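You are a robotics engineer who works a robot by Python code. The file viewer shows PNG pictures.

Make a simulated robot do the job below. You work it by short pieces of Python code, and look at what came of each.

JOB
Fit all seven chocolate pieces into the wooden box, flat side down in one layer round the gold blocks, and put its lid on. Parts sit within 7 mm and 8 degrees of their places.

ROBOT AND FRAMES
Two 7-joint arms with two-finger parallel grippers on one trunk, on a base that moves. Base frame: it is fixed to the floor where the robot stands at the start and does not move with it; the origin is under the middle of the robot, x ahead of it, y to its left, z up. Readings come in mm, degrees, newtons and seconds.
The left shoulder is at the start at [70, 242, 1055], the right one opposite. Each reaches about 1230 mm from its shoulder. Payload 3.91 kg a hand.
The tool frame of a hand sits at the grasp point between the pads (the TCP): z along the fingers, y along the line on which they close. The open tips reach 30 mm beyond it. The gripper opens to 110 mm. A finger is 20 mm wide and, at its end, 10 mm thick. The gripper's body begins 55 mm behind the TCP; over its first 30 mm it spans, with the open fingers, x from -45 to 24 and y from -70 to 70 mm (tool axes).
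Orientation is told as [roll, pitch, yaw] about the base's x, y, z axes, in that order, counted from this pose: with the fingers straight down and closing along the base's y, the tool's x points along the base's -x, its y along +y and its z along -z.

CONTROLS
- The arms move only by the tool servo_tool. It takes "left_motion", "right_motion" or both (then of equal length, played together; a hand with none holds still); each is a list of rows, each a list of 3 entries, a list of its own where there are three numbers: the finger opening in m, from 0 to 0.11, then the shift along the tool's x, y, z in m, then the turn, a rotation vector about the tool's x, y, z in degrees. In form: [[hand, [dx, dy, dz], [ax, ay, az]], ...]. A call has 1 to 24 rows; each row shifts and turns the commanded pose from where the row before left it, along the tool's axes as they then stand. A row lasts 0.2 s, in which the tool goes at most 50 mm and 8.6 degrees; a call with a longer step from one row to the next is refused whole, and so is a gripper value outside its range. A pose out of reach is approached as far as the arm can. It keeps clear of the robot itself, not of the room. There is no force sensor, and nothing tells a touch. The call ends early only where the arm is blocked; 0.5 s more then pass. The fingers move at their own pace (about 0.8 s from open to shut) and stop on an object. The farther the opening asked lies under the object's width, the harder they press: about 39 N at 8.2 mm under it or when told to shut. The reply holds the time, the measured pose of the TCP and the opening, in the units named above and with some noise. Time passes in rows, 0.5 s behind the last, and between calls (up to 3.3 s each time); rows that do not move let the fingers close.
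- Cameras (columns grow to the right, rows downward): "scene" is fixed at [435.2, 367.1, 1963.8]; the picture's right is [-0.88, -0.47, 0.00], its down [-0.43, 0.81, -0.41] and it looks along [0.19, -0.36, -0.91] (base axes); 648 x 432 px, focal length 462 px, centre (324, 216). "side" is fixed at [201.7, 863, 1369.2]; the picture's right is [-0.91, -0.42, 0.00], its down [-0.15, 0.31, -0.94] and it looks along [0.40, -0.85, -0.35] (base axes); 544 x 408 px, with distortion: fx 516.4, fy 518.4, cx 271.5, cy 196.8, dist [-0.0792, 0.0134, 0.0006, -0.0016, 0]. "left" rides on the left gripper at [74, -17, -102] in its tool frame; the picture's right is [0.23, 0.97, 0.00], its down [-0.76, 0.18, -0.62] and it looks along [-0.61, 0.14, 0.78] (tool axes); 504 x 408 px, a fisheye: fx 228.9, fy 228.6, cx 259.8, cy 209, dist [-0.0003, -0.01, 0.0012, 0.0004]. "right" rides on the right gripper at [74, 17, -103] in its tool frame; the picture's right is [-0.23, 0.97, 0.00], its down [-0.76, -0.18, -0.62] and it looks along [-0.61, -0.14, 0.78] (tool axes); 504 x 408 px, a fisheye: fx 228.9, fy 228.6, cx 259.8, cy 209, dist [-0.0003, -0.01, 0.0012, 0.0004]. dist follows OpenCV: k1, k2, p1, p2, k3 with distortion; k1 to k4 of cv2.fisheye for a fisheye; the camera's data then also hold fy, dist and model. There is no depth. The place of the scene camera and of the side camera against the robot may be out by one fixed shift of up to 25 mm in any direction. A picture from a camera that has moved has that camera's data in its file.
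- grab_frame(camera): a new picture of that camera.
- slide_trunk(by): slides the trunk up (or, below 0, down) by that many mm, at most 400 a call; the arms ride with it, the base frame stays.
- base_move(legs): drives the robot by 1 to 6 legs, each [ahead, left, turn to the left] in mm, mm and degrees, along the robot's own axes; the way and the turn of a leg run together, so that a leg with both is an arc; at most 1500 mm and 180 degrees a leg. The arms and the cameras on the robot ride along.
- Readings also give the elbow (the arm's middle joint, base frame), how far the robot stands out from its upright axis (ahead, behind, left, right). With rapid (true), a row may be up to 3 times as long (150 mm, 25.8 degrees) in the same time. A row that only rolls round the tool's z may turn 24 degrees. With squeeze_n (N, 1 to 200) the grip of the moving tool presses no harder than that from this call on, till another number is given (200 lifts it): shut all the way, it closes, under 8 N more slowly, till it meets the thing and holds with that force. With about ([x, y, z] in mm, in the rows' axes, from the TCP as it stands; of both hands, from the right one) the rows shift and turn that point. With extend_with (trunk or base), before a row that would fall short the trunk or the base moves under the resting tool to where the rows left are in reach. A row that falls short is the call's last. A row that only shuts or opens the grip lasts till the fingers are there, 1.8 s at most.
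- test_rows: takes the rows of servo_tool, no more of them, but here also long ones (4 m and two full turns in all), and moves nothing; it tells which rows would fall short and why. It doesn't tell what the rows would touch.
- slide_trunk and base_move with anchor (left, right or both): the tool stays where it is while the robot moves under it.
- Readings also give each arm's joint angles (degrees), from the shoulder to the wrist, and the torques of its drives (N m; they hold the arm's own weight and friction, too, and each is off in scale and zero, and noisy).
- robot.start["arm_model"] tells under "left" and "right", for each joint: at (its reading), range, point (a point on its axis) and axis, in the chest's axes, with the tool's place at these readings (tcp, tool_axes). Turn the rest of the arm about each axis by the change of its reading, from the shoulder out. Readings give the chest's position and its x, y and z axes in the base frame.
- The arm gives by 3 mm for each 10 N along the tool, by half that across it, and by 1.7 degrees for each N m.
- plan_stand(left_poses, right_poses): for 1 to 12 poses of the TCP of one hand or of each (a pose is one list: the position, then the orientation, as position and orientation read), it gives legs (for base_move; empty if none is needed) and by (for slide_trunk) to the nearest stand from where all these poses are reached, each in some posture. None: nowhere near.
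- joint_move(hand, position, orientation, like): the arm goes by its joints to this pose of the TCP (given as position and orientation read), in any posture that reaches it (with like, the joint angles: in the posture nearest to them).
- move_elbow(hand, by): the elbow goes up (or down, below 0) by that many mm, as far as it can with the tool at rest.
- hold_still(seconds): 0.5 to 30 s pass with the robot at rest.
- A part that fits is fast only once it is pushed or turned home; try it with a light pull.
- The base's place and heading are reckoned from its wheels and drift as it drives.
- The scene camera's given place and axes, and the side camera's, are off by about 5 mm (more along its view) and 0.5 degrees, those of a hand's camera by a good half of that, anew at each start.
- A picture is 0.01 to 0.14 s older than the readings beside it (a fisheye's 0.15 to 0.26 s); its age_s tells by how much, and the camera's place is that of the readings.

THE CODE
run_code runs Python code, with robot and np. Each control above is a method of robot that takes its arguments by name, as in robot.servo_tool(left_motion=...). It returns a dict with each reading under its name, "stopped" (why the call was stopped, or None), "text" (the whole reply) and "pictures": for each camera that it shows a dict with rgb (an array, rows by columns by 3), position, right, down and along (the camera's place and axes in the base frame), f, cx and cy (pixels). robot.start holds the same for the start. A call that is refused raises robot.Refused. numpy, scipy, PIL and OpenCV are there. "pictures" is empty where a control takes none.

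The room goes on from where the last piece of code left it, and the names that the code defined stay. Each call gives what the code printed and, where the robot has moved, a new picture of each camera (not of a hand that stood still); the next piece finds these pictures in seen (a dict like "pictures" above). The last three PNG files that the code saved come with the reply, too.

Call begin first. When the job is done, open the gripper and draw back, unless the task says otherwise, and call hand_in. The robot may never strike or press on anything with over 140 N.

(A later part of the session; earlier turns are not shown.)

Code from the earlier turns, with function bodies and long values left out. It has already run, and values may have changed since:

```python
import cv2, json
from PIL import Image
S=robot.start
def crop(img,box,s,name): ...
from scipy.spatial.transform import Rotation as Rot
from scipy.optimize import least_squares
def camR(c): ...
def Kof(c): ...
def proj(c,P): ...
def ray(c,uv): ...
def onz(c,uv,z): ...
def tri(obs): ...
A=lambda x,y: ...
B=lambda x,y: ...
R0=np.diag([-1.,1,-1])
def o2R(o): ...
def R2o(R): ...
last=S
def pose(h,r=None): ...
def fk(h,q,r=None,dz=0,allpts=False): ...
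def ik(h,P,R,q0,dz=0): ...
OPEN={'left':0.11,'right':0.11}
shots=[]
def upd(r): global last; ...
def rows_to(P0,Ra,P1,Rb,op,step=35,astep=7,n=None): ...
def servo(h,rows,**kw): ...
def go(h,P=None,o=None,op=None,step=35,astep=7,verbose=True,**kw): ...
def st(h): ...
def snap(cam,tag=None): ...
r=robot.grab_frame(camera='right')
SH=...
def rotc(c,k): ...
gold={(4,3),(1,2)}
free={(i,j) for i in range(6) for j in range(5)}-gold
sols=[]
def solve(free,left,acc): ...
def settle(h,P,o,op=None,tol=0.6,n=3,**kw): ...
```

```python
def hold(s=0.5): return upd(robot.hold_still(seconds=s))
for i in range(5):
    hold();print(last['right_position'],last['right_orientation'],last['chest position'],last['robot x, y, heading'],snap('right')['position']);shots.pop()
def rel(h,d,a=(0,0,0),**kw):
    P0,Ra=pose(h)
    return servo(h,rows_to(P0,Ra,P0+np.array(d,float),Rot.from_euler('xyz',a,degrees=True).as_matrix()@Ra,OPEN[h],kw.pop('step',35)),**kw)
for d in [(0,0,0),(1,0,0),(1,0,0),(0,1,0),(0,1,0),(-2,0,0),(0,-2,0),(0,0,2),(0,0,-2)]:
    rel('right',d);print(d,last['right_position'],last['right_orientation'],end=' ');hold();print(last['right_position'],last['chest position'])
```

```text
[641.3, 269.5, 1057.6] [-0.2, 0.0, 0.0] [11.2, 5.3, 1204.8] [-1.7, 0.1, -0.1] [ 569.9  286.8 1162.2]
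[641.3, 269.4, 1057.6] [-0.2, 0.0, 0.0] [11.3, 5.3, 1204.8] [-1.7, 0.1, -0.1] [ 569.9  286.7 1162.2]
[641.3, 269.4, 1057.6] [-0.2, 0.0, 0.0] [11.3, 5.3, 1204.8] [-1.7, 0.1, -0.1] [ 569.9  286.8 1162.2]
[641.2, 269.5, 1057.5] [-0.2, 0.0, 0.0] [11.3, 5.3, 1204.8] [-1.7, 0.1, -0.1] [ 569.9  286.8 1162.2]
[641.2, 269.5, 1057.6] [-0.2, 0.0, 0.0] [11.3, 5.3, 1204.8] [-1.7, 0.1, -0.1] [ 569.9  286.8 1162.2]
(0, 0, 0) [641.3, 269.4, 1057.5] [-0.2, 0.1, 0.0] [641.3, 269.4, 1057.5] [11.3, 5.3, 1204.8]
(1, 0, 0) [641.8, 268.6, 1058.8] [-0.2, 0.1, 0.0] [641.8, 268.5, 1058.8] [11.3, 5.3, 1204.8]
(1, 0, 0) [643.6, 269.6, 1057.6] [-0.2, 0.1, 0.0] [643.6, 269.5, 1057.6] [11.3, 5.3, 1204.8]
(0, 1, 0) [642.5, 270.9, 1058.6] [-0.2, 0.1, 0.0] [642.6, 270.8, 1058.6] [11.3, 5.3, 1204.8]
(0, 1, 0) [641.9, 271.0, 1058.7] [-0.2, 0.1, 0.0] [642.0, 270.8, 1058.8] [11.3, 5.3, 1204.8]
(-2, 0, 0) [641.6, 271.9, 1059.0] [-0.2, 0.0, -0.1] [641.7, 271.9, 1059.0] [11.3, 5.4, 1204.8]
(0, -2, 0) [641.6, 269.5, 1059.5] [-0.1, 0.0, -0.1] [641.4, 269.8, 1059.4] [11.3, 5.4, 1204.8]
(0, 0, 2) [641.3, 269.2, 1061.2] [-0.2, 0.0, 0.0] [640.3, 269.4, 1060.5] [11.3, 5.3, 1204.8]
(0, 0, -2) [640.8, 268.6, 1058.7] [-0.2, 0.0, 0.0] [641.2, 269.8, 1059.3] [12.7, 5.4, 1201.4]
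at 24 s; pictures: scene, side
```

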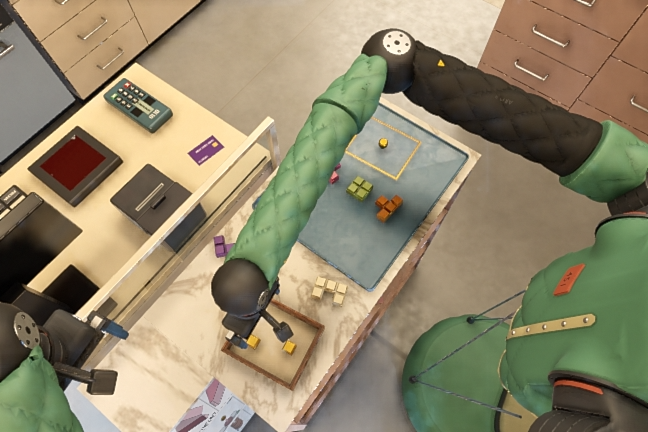

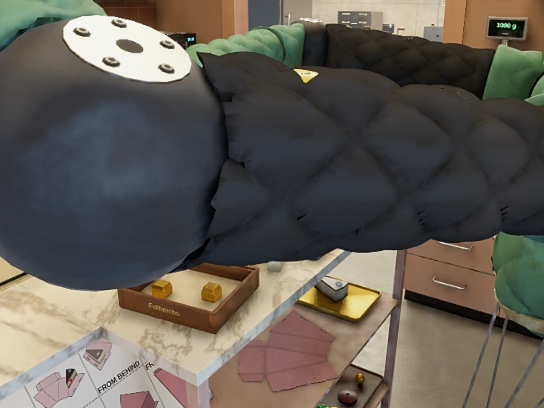

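```python
def rect(c,z,x0,x1,y0,y1,res=0.5):
    # top view: rows run down in -x, columns run to the right in -y
    xs=np.arange(x1,x0,-res);ys=np.arange(y1,y0,-res)
    X,Y=np.meshgrid(xs,ys,indexing='ij')
    uv=proj(c,np.c_[X.ravel(),Y.ravel(),np.full(X.size,z)]).astype(np.float32)
    return cv2.remap(c['rgb'],uv[:,0].reshape(X.shape),uv[:,1].reshape(X.shape),cv2.INTER_CUBIC)
c0=snap('right');p0=pose('right')[0]
def gray(i): return cv2.cvtColor(i,cv2.COLOR_RGB2GRAY).astype(np.float32)
ref=gray(rect(c0,965,520,690,205,345))
cum=np.zeros(3)
for d in [(1,0,0),(1,0,0),(1,0,0),(0,1,0),(0,1,0),(0,1,0),(-1,0,0),(-1,0,0),(-1,0,0),(0,-1,0),(0,-1,0),(0,-1,0)]:
    rel('right',d);hold();c=snap('right');shots.pop();cum+=d
    cc=dict(c0);cc['rgb']=c['rgb']
    im=gray(rect(cc,965,520,690,205,345))
    w=np.eye(2,3,dtype=np.float32)
    _,w=cv2.findTransformECC(ref,im,w,cv2.MOTION_TRANSLATION,(3,100,1e-6),None,5)
    print(cum,'read',pose('right')[0]-p0,last['right_orientation'],'cam',c['position']-c0['position'],'img',w[1,2]*.5,w[0,2]*.5,last['chest position'])
```

```text
[1. 0. 0.] read [-0.1 -1.4  0. ] [-0.2, 0.0, 0.0] cam [0.5 0.5 0.1] img 0.60143983 -0.3083671 [12.7, 5.4, 1201.4]
[2. 0. 0.] read [ 1.5 -2.1 -1. ] [-0.2, 0.0, 0.0] cam [ 1.5  0.6 -0.8] img 1.4345464 -0.017625425 [12.7, 5.4, 1201.4]
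[3. 0. 0.] read [ 3.4 -2.1  0.2] [-0.2, 0.0, 0.0] cam [ 3.1 -1.8  0.2] img 2.3151033 -0.30601826 [12.7, 5.4, 1201.4]
[3. 1. 0.] read [ 3.8  0.  -0.2] [-0.2, 0.1, 0.0] cam [2.2 0.4 0.1] img 2.6686327 1.0078336 [12.8, 5.4, 1201.4]
[3. 2. 0.] read [ 2.3  1.4 -0.3] [-0.2, 0.0, 0.0] cam [3.3 2.6 1.1] img 2.748503 2.2136207 [12.8, 5.4, 1201.4]
[3. 3. 0.] read [3.2 3.8 1. ] [-0.2, 0.0, 0.0] cam [2.9 3.3 1.2] img 2.69108 3.5483024 [12.8, 5.4, 1201.4]
[2. 3. 0.] read [ 2.1  1.9 -0.2] [-0.2, 0.1, 0.0] cam [1.8 2.9 1. ] img 1.9690491 3.027247 [12.7, 5.5, 1201.4]
[1. 3. 0.] read [ 1.3  3.6 -0.4] [-0.2, 0.1, 0.0] cam [-0.8  2.2 -0.7] img 0.83162737 3.117999 [12.8, 5.5, 1201.4]
[0. 3. 0.] read [-0.3  2.9 -0.2] [-0.2, 0.0, 0.0] cam [0.1 3.2 0.6] img 0.502443 3.3394213 [12.7, 5.5, 1201.4]
[0. 2. 0.] read [-0.5  1.7  1.3] [-0.2, 0.0, 0.0] cam [0.6 1.3 0.6] img 0.17780493 1.9391756 [12.7, 5.5, 1201.4]
[0. 1. 0.] read [0.8 0.  0. ] [-0.2, 0.0, 0.0] cam [-0.4  1.6 -0.6] img 0.119416304 1.2296691 [12.7, 5.5, 1201.4]
[0. 0. 0.] read [-1.8 -0.9 -0.4] [-0.2, 0.0, 0.0] cam [-1.5  1.4  0.6] img -0.021633277 0.67050606 [12.7, 5.4, 1201.4]
at 36 s; pictures: scene, side
```

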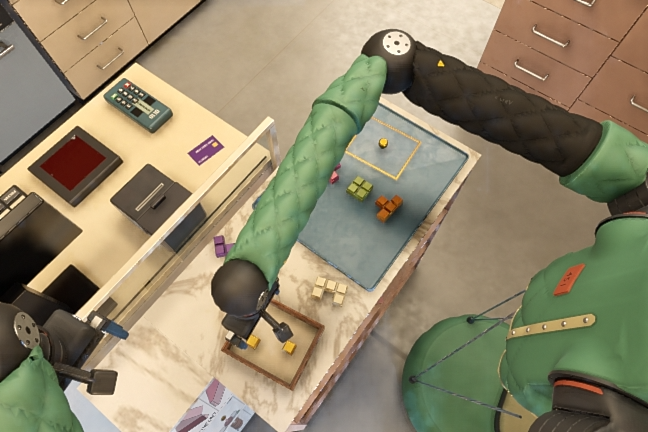

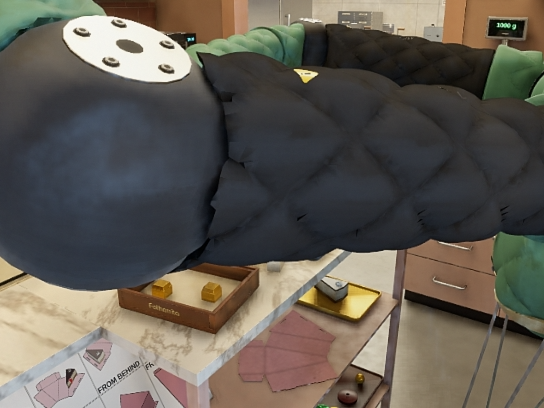

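```python
def T4(P,R):
    T=np.eye(4);T[:3,:3]=R;T[:3,3]=P;return T
class Trk:
    def __init__(s,h): s.h=h;s.reset()
    def reset(s): s.C=np.eye(4);s.obs=[];s.T0=T4(*pose(s.h));s.add()
    def rows(s,rows):
        for op,d,a in rows: s.C=s.C@T4(np.array(d)*1000,Rot.from_rotvec(a,degrees=True).as_matrix())
    def add(s): s.obs.append((s.C.copy(),T4(*pose(s.h))))
    def fit(s,N=40):
        ob=s.obs[-N:]
        def mk(x): return s.T0@T4(x[:3],Rot.from_rotvec(x[3:],degrees=True).as_matrix())
        def f(x):
            T=mk(x);return np.concatenate([np.r_[((T@C)[:3,3]-M[:3,3])/0.9,Rot.from_matrix((T@C)[:3,:3]@M[:3,:3].T).as_rotvec(degrees=True)/0.2] for C,M in ob])
        r=least_squares(f,np.zeros(6),loss='soft_l1',f_scale=2);s.T0=mk(r.x);return r.fun.reshape(-1,6)
    def pose(s): T=s.T0@s.C;return T[:3,3].copy(),T[:3,:3].copy()
TK={h:Trk(h) for h in('left','right')}
def servo(h,rows,**kw):
    for i in range(0,len(rows),24):
        r=upd(robot.servo_tool(**{h+'_motion':rows[i:i+24]},**kw))
        if r['stopped']:
            print('STOPPED',r['stopped'],r['text']);TK[h].reset();raise RuntimeError('stopped')
        TK[h].rows(rows[i:i+24])
    return r
def go(h,P=None,o=None,op=None,step=35,astep=7,verbose=True,learn=False,n=None,**kw):
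    P0,Ra=TK[h].pose()
    P1=P0 if P is None else np.array(P,float)
    Rb=Ra if o is None else (o2R(o) if np.ndim(o)==1 else o)
    if op is not None: OPEN[h]=op
    r=servo(h,rows_to(P0,Ra,P1,Rb,OPEN[h],step,astep,n)+[[OPEN[h],[0,0,0],[0,0,0]]],**kw)
    if learn: TK[h].add();TK[h].fit()
    if verbose: st(h)
    return r
def st(h):
    P,R=TK[h].pose();p,r=pose(h)
    print(h,'cmd',P.round(1),R2o(R).round(1),'err',(p-P).round(1),Rot.from_matrix(r@R.T).as_rotvec(degrees=True).round(1),'op',last[h+'_opening'],np.round(last[h+'_joint angles']).astype(int).tolist())
def snap(cam,tag=None,keep=True):
    r=robot.grab_frame(camera=cam);c=dict(r['pictures'][cam]);c['cam']=cam;c['tag']=tag
    if cam in('left','right'):
        c['tcp'],c['Rt']=pose(cam);c['op']=last[cam+'_opening'];c['C']=TK[cam].C.copy();c['Tcmd']=T4(*TK[cam].pose())
    if keep: shots.append(c)
    return c
shots=shots[:5]
views=[([660,270,1050],[0,0,0]),([620,240,1030],[0,0,30]),([620,290,1060],[0,0,60]),([600,200,1100],[0,0,20]),([640,250,1030],[0,0,-30]),([600,240,1050],[0,0,-60]),([610,240,1030],[0,0,-90]),([580,240,1060],[0,0,-130]),([580,260,1035],[0,0,-175]),([620,200,1080],[15,0,-110]),([600,250,1040],[0,-20,-45]),([630,230,1030],[0,-22,0]),([640,260,1050],[0,0,0])]
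for P,o in views:
    go('right',P,o,learn=True);hold();snap('right','cal')
print(len(shots));print(TK['right'].fit())
def sheet(cs,name,cols=3,h=280,s=1):
    ims=[c['rgb'][:h] for c in cs]
    while len(ims)%cols: ims.append(ims[0]*0)
    im=np.vstack([np.hstack(ims[i:i+cols]) for i in range(0,len(ims),cols)])
    Image.fromarray(cv2.resize(im,None,fx=s,fy=s,interpolation=cv2.INTER_CUBIC)).save(name)
sheet(shots[5:],'a.png')
```

```text
right cmd [ 660.6  270.4 1049.7] [-0.1  0.   0. ] err [ 0.6  0.5 -0.2] [-0.1  0.1 -0. ] op 110.0 [97, 3, -93, 93, -83, 87, -90]
right cmd [ 620.8  240.5 1030. ] [ 0.1 -0.1 30. ] err [1.7 0.8 0.1] [ 0.3  0.  -0. ] op 110.0 [96, 6, -93, 101, -86, 86, -116]
right cmd [ 620.4  289.7 1060.1] [ 0.1 -0.  60. ] err [ 0.7 -0.6  0.1] [ 0.1  0.3 -0.1] op 110.0 [97, 1, -91, 96, -84, 88, -146]
right cmd [ 599.6  200.1 1099.9] [ 0. -0. 20.] err [-1.   0.2 -0.3] [ 0.1  0.  -0.1] op 110.0 [100, 11, -90, 106, -80, 89, -104]
right cmd [ 640.   249.9 1030.2] [  0.   0. -30.] err [ 0.1 -0.4  1.7] [ 0.1  0.  -0.2] op 110.0 [98, 5, -95, 98, -84, 84, -58]
right cmd [ 599.9  239.9 1050.2] [ -0.  -0. -60.] err [-0.6 -0.2  1. ] [-0.1  0.   0.2] op 110.0 [101, 6, -96, 103, -81, 83, -24]
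right cmd [ 610.1  239.9 1030.2] [ -0.   0. -90.] err [ 0.5 -0.5  1.5] [ 0.2  0.3 -0.3] op 110.0 [101, 6, -98, 102, -81, 80, 5]
right cmd [ 580.2  240.  1060. ] [  -0.    0. -130.] err [ 1.1  0.  -0.1] [ 0.1  0.  -0. ] op 110.0 [105, 6, -98, 105, -78, 80, 47]
right cmd [ 579.9  260.1 1035.1] [   0.    0. -175.] err [-0.8  1.   1.3] [-0.1 -0.4 -0.2] op 110.0 [106, 3, -102, 103, -77, 75, 92]
right cmd [ 620.   199.9 1080.1] [  15.    0. -110.] err [ 0.4 -1.   1.2] [ 0.1  0.1 -0.1] op 110.0 [111, 7, -102, 108, -87, 82, 29]
right cmd [ 600.1  250.  1040.1] [ -0. -20. -45.] err [ 0.8 -0.1  0.4] [0.  0.1 0.2] op 110.0 [108, -2, -104, 102, -86, 89, -34]
right cmd [ 630.1  230.  1030.1] [ -0. -22.   0.] err [1.3 0.2 0.6] [0.  0.2 0.1] op 110.0 [108, 5, -106, 108, -99, 76, -74]
right cmd [ 640.   260.  1050.1] [ 0.  0. -0.] err [-0.5  0.1  1.3] [ 0.1  0.1 -0.1] op 110.0 [103, 4, -99, 96, -79, 81, -89]
18
[[ 1.86  0.5   1.02  0.99  1.   -0.47]
 [ 0.49 -0.5   1.5   1.99  0.49 -0.47]
 [-1.73 -1.25  1.07 -0.75  0.61 -0.49]
 [-0.84  0.58  1.12 -0.25 -0.99 -0.01]
 [ 1.42 -0.51  1.56 -0.05  0.17  0.12]
 [ 0.14  0.35 -0.88 -0.39  0.17  0.78]
 [ 1.03  0.22 -0.33  0.86  0.15 -1.06]
 [-0.3   0.64 -1.1  -0.7  -1.21  1.3 ]
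 [-1.15  0.03  0.68 -0.52  0.05 -0.03]
 [ 1.1  -1.18 -0.96  0.42  2.14  0.96]
 [-0.17  1.12 -1.06 -0.7  -0.52  0.58]
 [-0.83  0.12 -0.29  0.03 -0.52 -1.21]
 [-1.48 -0.19 -0.59  0.04 -0.9  -0.49]
 [ 0.51 -0.11 -1.43 -0.45 -0.47  0.46]]
at 65 s; pictures: scene, right, side, a.png
```

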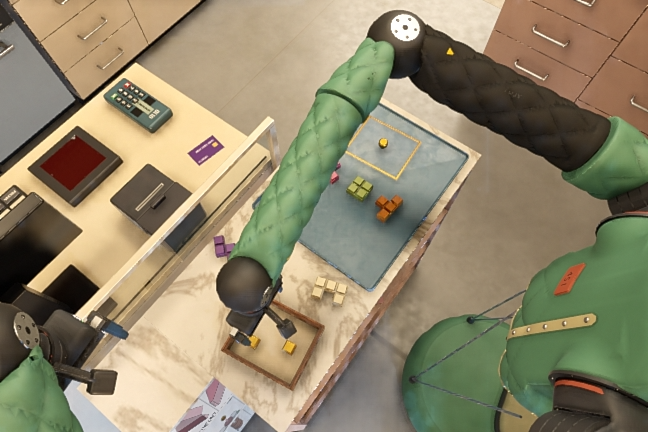

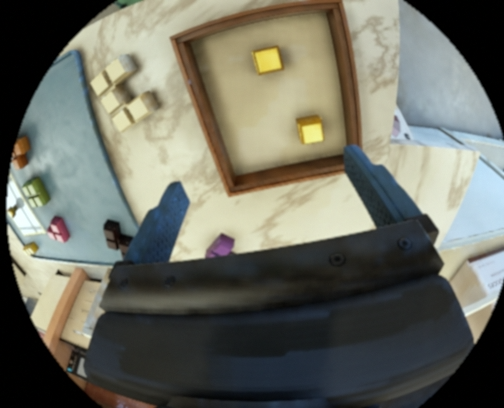

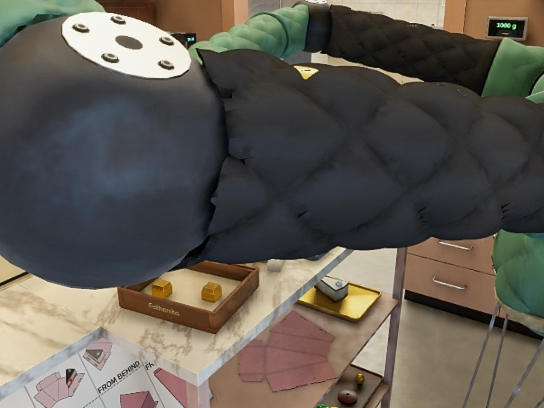

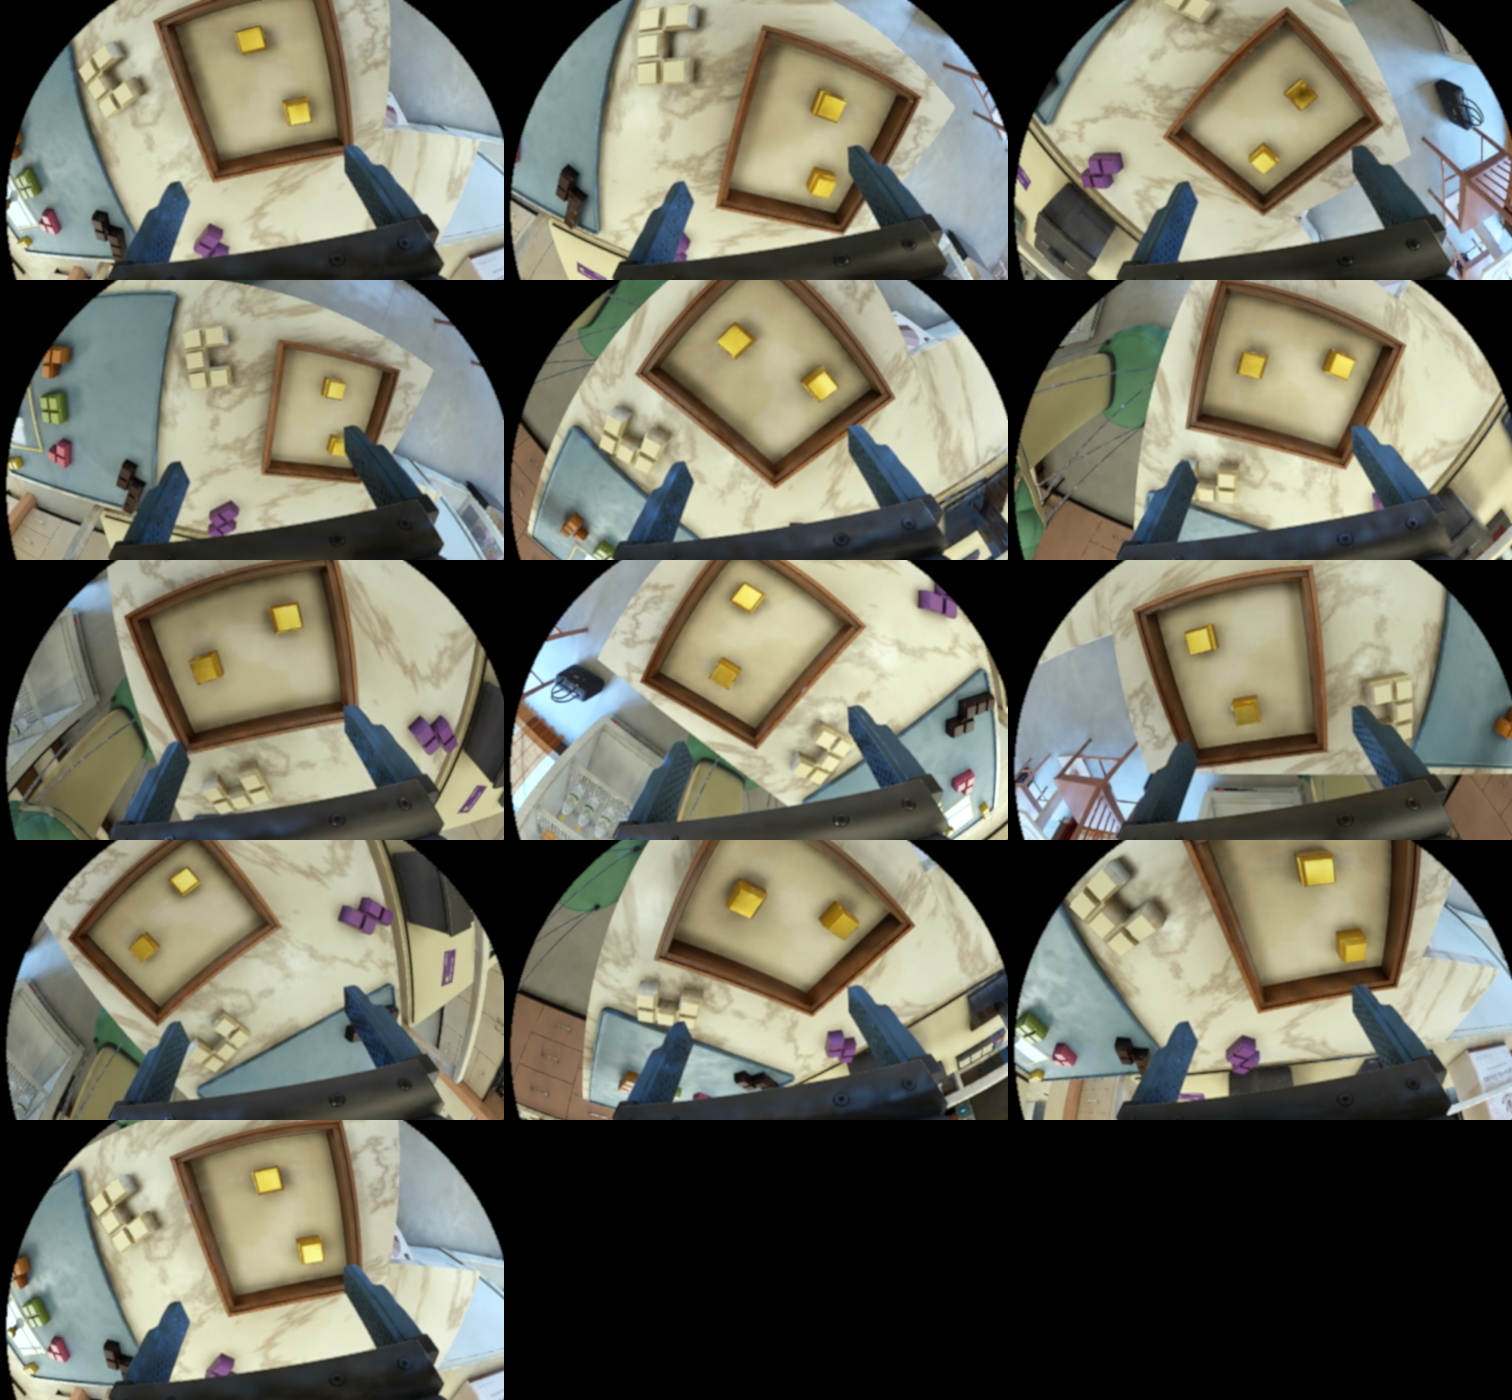

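```python
cal=[c for c in shots if c['tag']=='cal']
for c in cal: c['Tcmd']=TK['right'].T0@c['C']
Ms=[np.linalg.inv(c['Tcmd'])@T4(c['position'],camR(c)) for c in cal]
Mn=T4(np.mean([m[:3,3] for m in Ms],0),Rot.from_matrix([m[:3,:3] for m in Ms]).mean().as_matrix());print(Mn.round(4))
MOUNT={'right':Mn.copy()}
def setcam(c,T):
    d=dict(c);d['position']=T[:3,3].copy();d['right'],d['down'],d['along']=T[:3,0],T[:3,1],T[:3,2];return d
def camof(c): return setcam(c,c['Tcmd']@c.get('dT',np.eye(4))@MOUNT[c['cam']])
X0,X1,Y0,Y1=440,860,40,450
def mosaic(cs,z,box,name,res=1,cols=4):
    ims=[rect(camof(c) if c['cam'] in MOUNT else c,z,*box,res=res) for c in cs]
    while len(ims)%cols: ims.append(ims[0]*0)
    Image.fromarray(np.vstack([np.hstack(ims[i:i+cols]) for i in range(0,len(ims),cols)])).save(name)
mosaic(cal[:12],947,(X0,X1,Y0,Y1),'a.png')
```

```text
[[  -0.23   -0.76   -0.61   73.88]
 [   0.97   -0.18   -0.14   17.33]
 [   0.     -0.62    0.78 -102.74]
 [   0.      0.      0.      1.  ]]
at 65 s; pictures: a.png
```

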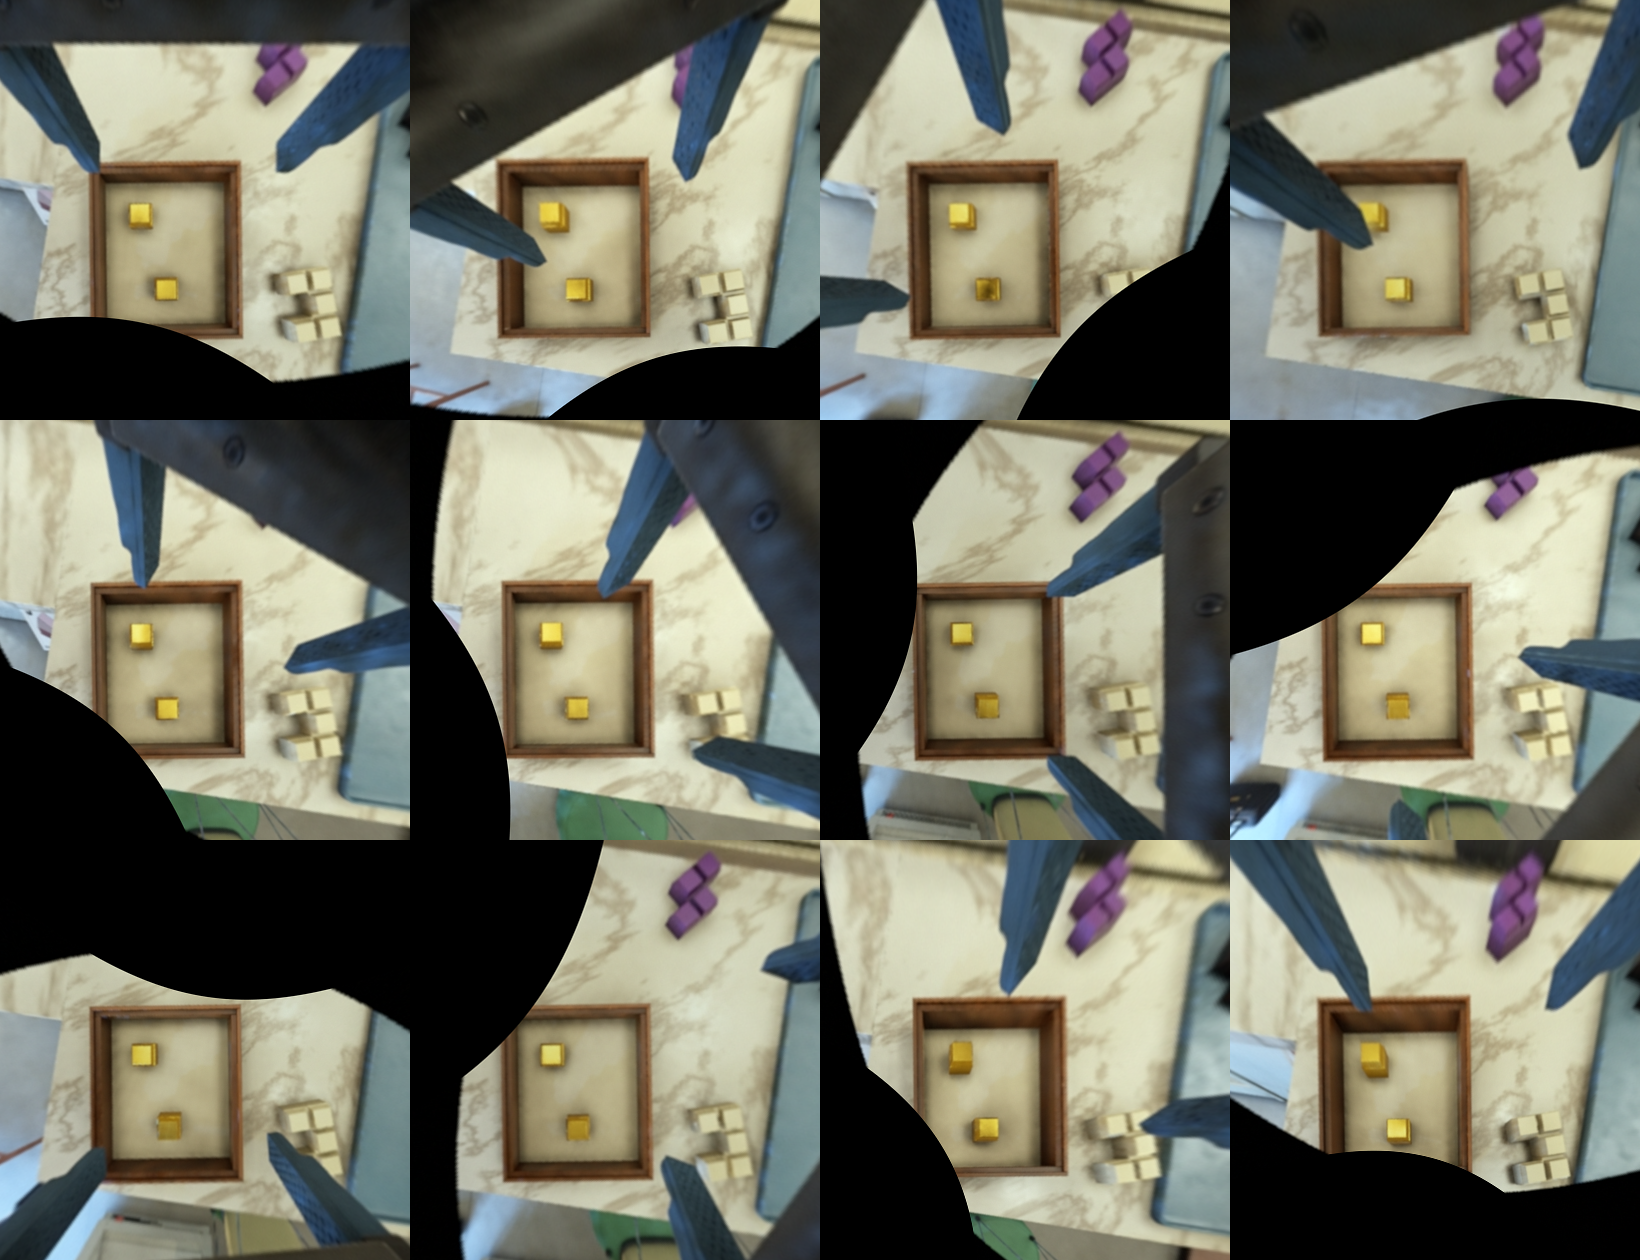

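```python
def selfmask(op=110):
    m=np.zeros((408,504),np.uint8);cv2.circle(m,(260,209),245,255,-1)
    cv2.fillPoly(m,[np.array([(0,275),(112,255),(135,215),(165,175),(185,175),(195,200),(185,255),(370,222),(338,172),(340,140),(362,140),(395,165),(425,208),(504,200),(504,408),(0,408)])],0)
    m[:3]=0
    return m
SM=selfmask()
def rectg(c,z,box,res):
    cc=camof(c);im=rect(cc,z,*box,res=res)
    d=dict(cc);d['rgb']=SM;mk=rect(d,z,*box,res=res)>250
    g=im.astype(np.float32);sat=(g[...,2]/(g[...,0]+1));v=g.mean(2)
    mk&=(v>120)&(sat>0.55)&(sat<0.97)
    return g[...,2]+g[...,1],mk
def matches(cs,z,box,res=0.7,hw=22,sr=14,stepp=22):
    R_=[rectg(c,z,box,res) for c in cs];H,W=R_[0][0].shape
    xs=np.arange(box[1],box[0],-res);ys=np.arange(box[3],box[2],-res)
    hp=[cv2.GaussianBlur(g,(0,0),1)-cv2.GaussianBlur(g,(0,0),8) for g,m in R_]
    tr=[]
    for i in range(hw+sr,H-hw-sr,stepp):
        for j in range(hw+sr,W-hw-sr,stepp):
            x,y=xs[i],ys[j]
            if 500<x<715 and 185<y<372: continue
            if 500<x<610 and 85<y<185: continue
            ok=[k for k,(g,m) in enumerate(R_) if m[i-hw-6:i+hw+7,j-hw-6:j+hw+7].all()]
            if len(ok)<3: continue
            k0=min(ok,key=lambda k:np.linalg.norm(camof(cs[k])['position']-[x,y,z]))
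            t=hp[k0][i-hw:i+hw+1,j-hw:j+hw+1]
            gx,gy=np.gradient(t);ev=np.linalg.eigvalsh([[np.mean(gx*gx),np.mean(gx*gy)],[np.mean(gx*gy),np.mean(gy*gy)]])
            if ev[0]<0.8: continue
            ob=[]
            for k in ok:
                r=cv2.matchTemplate(hp[k][i-hw-sr:i+hw+sr+1,j-hw-sr:j+hw+sr+1],t,cv2.TM_CCOEFF_NORMED)
                a,b=np.unravel_index(r.argmax(),r.shape)
                if r[a,b]<0.8 or min(a,b)<1 or max(a,b)>2*sr-1: continue
                Hh=np.array([[r[a+1,b]+r[a-1,b]-2*r[a,b],(r[a+1,b+1]+r[a-1,b-1]-r[a+1,b-1]-r[a-1,b+1])/4],[0,r[a,b+1]+r[a,b-1]-2*r[a,b]]]);Hh[1,0]=Hh[0,1]
                dd=-np.linalg.solve(Hh,[(r[a+1,b]-r[a-1,b])/2,(r[a,b+1]-r[a,b-1])/2])
                if np.abs(dd).max()>1.2: continue
                P=[x-(a+dd[0]-sr)*res,y-(b+dd[1]-sr)*res,z]
                ob.append((k,proj(camof(cs[k]),P)[0]))
            if len(ob)>=3: tr.append(((x,y),ob))
    return tr
def dT(x): return T4(x[:3],Rot.from_rotvec(x[3:6],degrees=True).as_matrix())
def ba(cs,tr,z0,sp=0.5,sa=0.1):
    n=len(cs);K=np.array([k for p,ob in tr for k,uv in ob]);I=np.array([i for i,(p,ob) in enumerate(tr) for o in ob]);UV=np.array([uv for p,ob in tr for k,uv in ob])
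    c0=setcam(cs[0],np.eye(4));D=ray(c0,UV)
    def f(x):
        M=Mn@dT(x[:6]);P=np.zeros((len(K),2));w=np.zeros(len(K))
        for k in range(n):
            T=cs[k]['Tcmd']@dT(x[9+6*k:15+6*k])@M;s=K==k;d=D[s]@T[:3,:3].T
            nn=np.array([x[7]/1000,x[8]/1000,1]);t=((np.array([610,250,x[6]])-T[:3,3])@nn)/(d@nn);P[s]=(T[:3,3]+d*t[:,None])[:,:2];w[s]=(229*np.sqrt(-d[:,2])/t)
        m=np.array([np.bincount(I,P[:,a]*w**2)/np.bincount(I,w**2) for a in(0,1)]).T
        return np.r_[((P-m[I])*w[:,None]).ravel()/0.3,x[:3]/3,x[3:6]/0.4,x[7:9]/2,(x[9:].reshape(-1,6)/([sp]*3+[sa]*3)).ravel()]
    x=np.zeros(9+6*n);x[6]=z0
    r=least_squares(f,x,loss='soft_l1');x=r.x
    cov=np.linalg.inv(r.jac.T@r.jac)
    print('n',len(tr),len(K),'rms px',0.3*np.sqrt(np.mean(r.fun[:2*len(K)]**2)),'mount',x[:6],'z',x[6:9],'sd',np.sqrt(np.diag(cov))[:9])
    return x
zt=925
for it in range(3):
    tr=matches(cal,zt,(450,860,50,440));x=ba(cal,tr,zt);zt=x[6];MOUNT['right']=Mn@dT(x[:6])
    for k,c in enumerate(cal): c['dT']=dT(x[9+6*k:15+6*k])
print(x[9:].reshape(-1,6));print(MOUNT['right'])
mosaic(cal[:12],zt,(X0,X1,Y0,Y1),'a.png')
```

```text
n 89 483 rms px 0.4474983449483462 mount [-1.36  0.68 -0.07  0.12  0.24  0.02] z [921.38   1.37  -0.74] sd [0.38 0.82 1.1  0.06 0.15 0.17 1.33 1.86 1.6 ]
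n 93 520 rms px 0.14844675288079795 mount [-1.17  0.6  -0.04  0.13  0.23 -0.01] z [920.98   2.1   -0.54] sd [0.38 0.83 1.12 0.06 0.15 0.17 1.4  1.93 1.54]
n 93 521 rms px 0.14150967525970445 mount [-1.12  0.63 -0.07  0.13  0.22 -0.01] z [921.01   2.06  -0.53] sd [0.38 0.83 1.12 0.06 0.15 0.17 1.4  1.89 1.54]
[[-0.2  -0.59  0.66  0.08 -0.07 -0.07]
 [-0.29  0.34  0.64 -0.07 -0.01 -0.07]
 [ 0.7  -0.38  0.71 -0.07  0.08  0.1 ]
 [ 0.42 -0.18  0.46  0.16  0.   -0.01]
 [-0.12  0.27 -0.45 -0.03 -0.03  0.1 ]
 [-0.21 -0.25  0.57  0.02 -0.09 -0.34]
 [ 0.11 -0.62 -0.23  0.08 -0.01  0.05]
 [-0.3  -0.31 -0.21  0.03  0.01 -0.04]
 [ 0.3  -0.1  -0.61  0.04  0.15  0.05]
 [-0.25  0.43 -0.17 -0.06  0.01  0.15]
 [ 0.36  0.69  0.08 -0.   -0.01 -0.13]
 [-0.09  0.37 -0.67 -0.04 -0.01 -0.06]
 [-0.1   0.3  -0.43 -0.08  0.03  0.07]]
[[  -0.22   -0.76   -0.61   73.7 ]
 [   0.97   -0.18   -0.14   16.13]
 [  -0.     -0.62    0.78 -103.18]
 [   0.      0.      0.      1.  ]]
at 65 s; pictures: a.png
```

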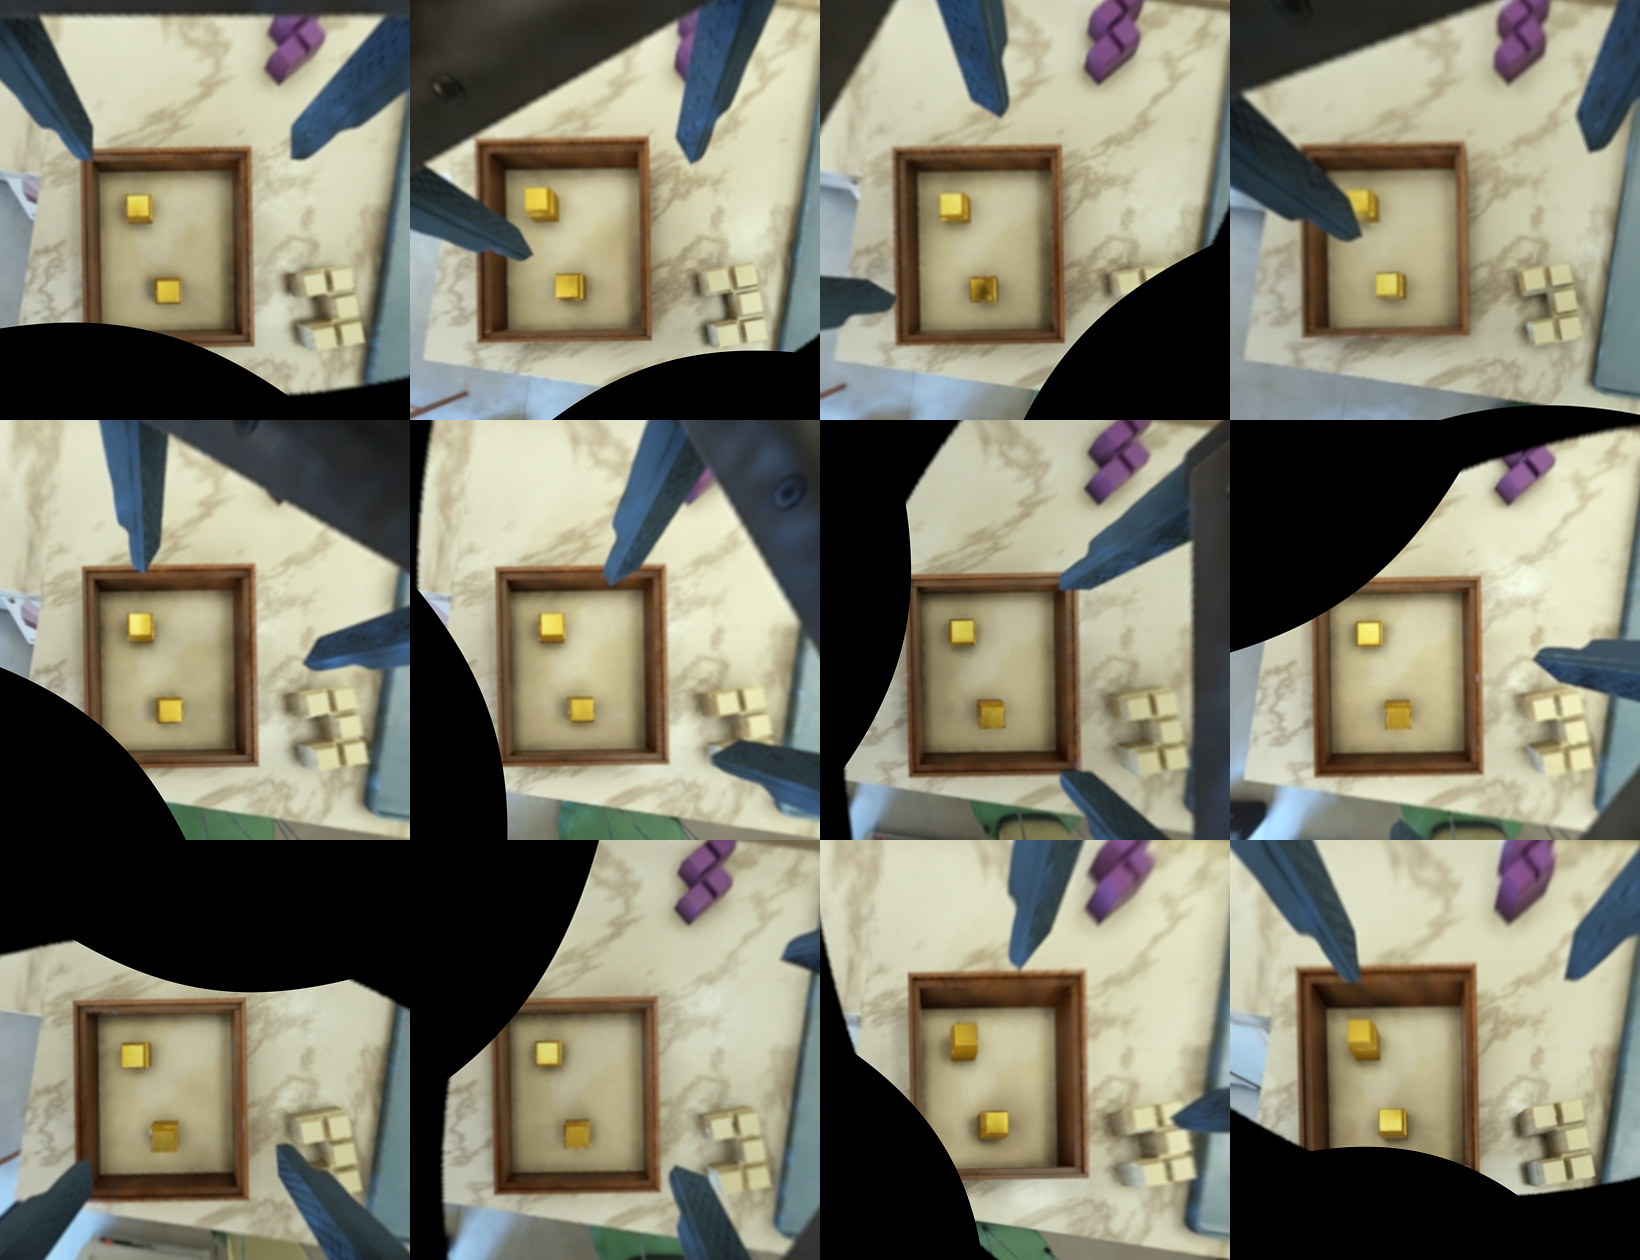

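```python
from scipy.ndimage import map_coordinates, gaussian_filter
def rectsegs(cx,cy,a,w,h,z):
    R=Rot.from_euler('z',a,degrees=True).as_matrix()
    p=[np.array([cx,cy,z])+R@[sx*w/2,sy*h/2,0] for sx,sy in((-1,-1),(1,-1),(1,1),(-1,1))]
    return [(p[i],p[(i+1)%4]) for i in range(4)]
def samp(segs,n,trim=0.12):
    t=np.linspace(trim,1-trim,n)[:,None]
    return np.vstack([a+(b-a)*t for a,b in segs]),np.vstack([np.tile((b-a)/np.linalg.norm(b-a),(n,1)) for a,b in segs])
def findedge(c,P,Tn,sr,mask=None,sign=None,thr=3):
    uv=proj(c,P);t=proj(c,P+Tn*0.5)-uv;t/=np.linalg.norm(t,axis=1)[:,None];nr=np.c_[-t[:,1],t[:,0]]
    s=np.arange(-sr-.5,sr+.51,0.25);img=c['rgb'].astype(np.float32)
    prof=0
    for k in(-1,0,1):
        q=uv[:,None]+nr[:,None]*s[None,:,None]+k*t[:,None]
        prof=prof+np.stack([map_coordinates(img[...,ch],[q[...,1],q[...,0]],order=1,mode='nearest') for ch in range(3)],-1)/3
    g=(prof[:,4:]-prof[:,:-4]);ss=s[2:-2]
    g=np.linalg.norm(g,axis=2) if sign is None else g@np.array(sign,float)
    g=gaussian_filter(g,(0,1.5),mode='nearest')
    i=g.argmax(1);ok=(i>0)&(i<len(ss)-1);i=np.clip(i,1,len(ss)-2);r=np.arange(len(i))
    a,b,d=g[r,i-1],g[r,i],g[r,i+1];off=ss[i]+0.25*0.5*(a-d)/np.minimum(a-2*b+d,-1e-6)
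    ok&=b>thr
    ok&=(uv[:,0]>3)&(uv[:,0]<c['rgb'].shape[1]-4)&(uv[:,1]>3)&(uv[:,1]<c['rgb'].shape[0]-4)
    if mask is not None: ok&=mask[np.clip(uv[:,1].astype(int),0,407),np.clip(uv[:,0].astype(int),0,503)]>0
    return uv+nr*off[:,None],nr,ok,b
def fitedges(cams,model,x0,srs=(5,3,2),n=12,mask=SM,prior=None,sign=None,verbose=True):
    x=np.array(x0,float)
    for sr in srs:
        P,Tn=samp(model(x),n);E=[findedge(c,P,Tn,sr,mask,sign) for c in cams]
        def f(x):
            P,_=samp(model(x),n)
            r=[(((proj(c,P)-e[0])*e[1]).sum(1))[e[2]] for c,e in zip(cams,E)]
            if prior is not None: r.append((x-x0)/np.array(prior)*0.3)
            return np.concatenate(r)
        r=least_squares(f,x,loss='cauchy',f_scale=0.4);x=r.x
    if verbose: print(x.round(2),'n',len(r.fun),'med',np.median(np.abs(r.fun)).round(2))
    return x
def overlay(c,segsl,box,s,cols=((255,0,0),(0,255,0),(0,128,255),(255,0,255),(0,255,255))):
    x0,y0,x1,y1=box;im=cv2.resize(c['rgb'][y0:y1,x0:x1],None,fx=s,fy=s,interpolation=cv2.INTER_CUBIC)
    for k,segs in enumerate(segsl):
        for a,b in segs:
            uv=(proj(c,np.linspace(a,b,12))-[x0,y0]+.5)*s-.5
            cv2.polylines(im,[np.round(uv*16).astype(np.int32)],False,cols[k%len(cols)],1,cv2.LINE_AA,4)
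    return im
def save(im,name): Image.fromarray(im).save(name)
cams=[camof(c) for c in cal]
rim=fitedges(cams,lambda x:rectsegs(*x),[611,283,0,172,147,953],n=30)
flo=fitedges(cams,lambda x:rectsegs(*x),[611,283,0,153,128,925],n=30)
g1=fitedges(cams,lambda x:rectsegs(x[0],x[1],rim[2],x[2],x[2],x[3]),[646,308,19,947],srs=(3,2,1.5),n=6)
g2=fitedges(cams,lambda x:rectsegs(x[0],x[1],rim[2],x[2],x[2],x[3]),[572,283,19,947],srs=(3,2,1.5),n=6)
L=[rectsegs(*rim),rectsegs(*flo),rectsegs(g1[0],g1[1],rim[2],g1[2],g1[2],g1[3])+rectsegs(g2[0],g2[1],rim[2],g2[2],g2[2],g2[3])]
save(overlay(cams[6],L,(110,0,380,210),5),'a.png');save(overlay(cams[10],L,(140,0,420,190),5),'b.png');save(overlay(cams[10],[],(140,0,420,190),5),'c.png')
```

```text
[609.07 283.42   0.88 170.26 145.35 955.52] n 1284 med 0.18
[608.66 283.54   0.91 151.47 126.55 930.63] n 1370 med 0.18
[645.84 308.98  18.16 950.69] n 300 med 0.21
[571.16 282.85  18.41 949.97] n 266 med 0.21
at 65 s; pictures: a.png, b.png, c.png
```

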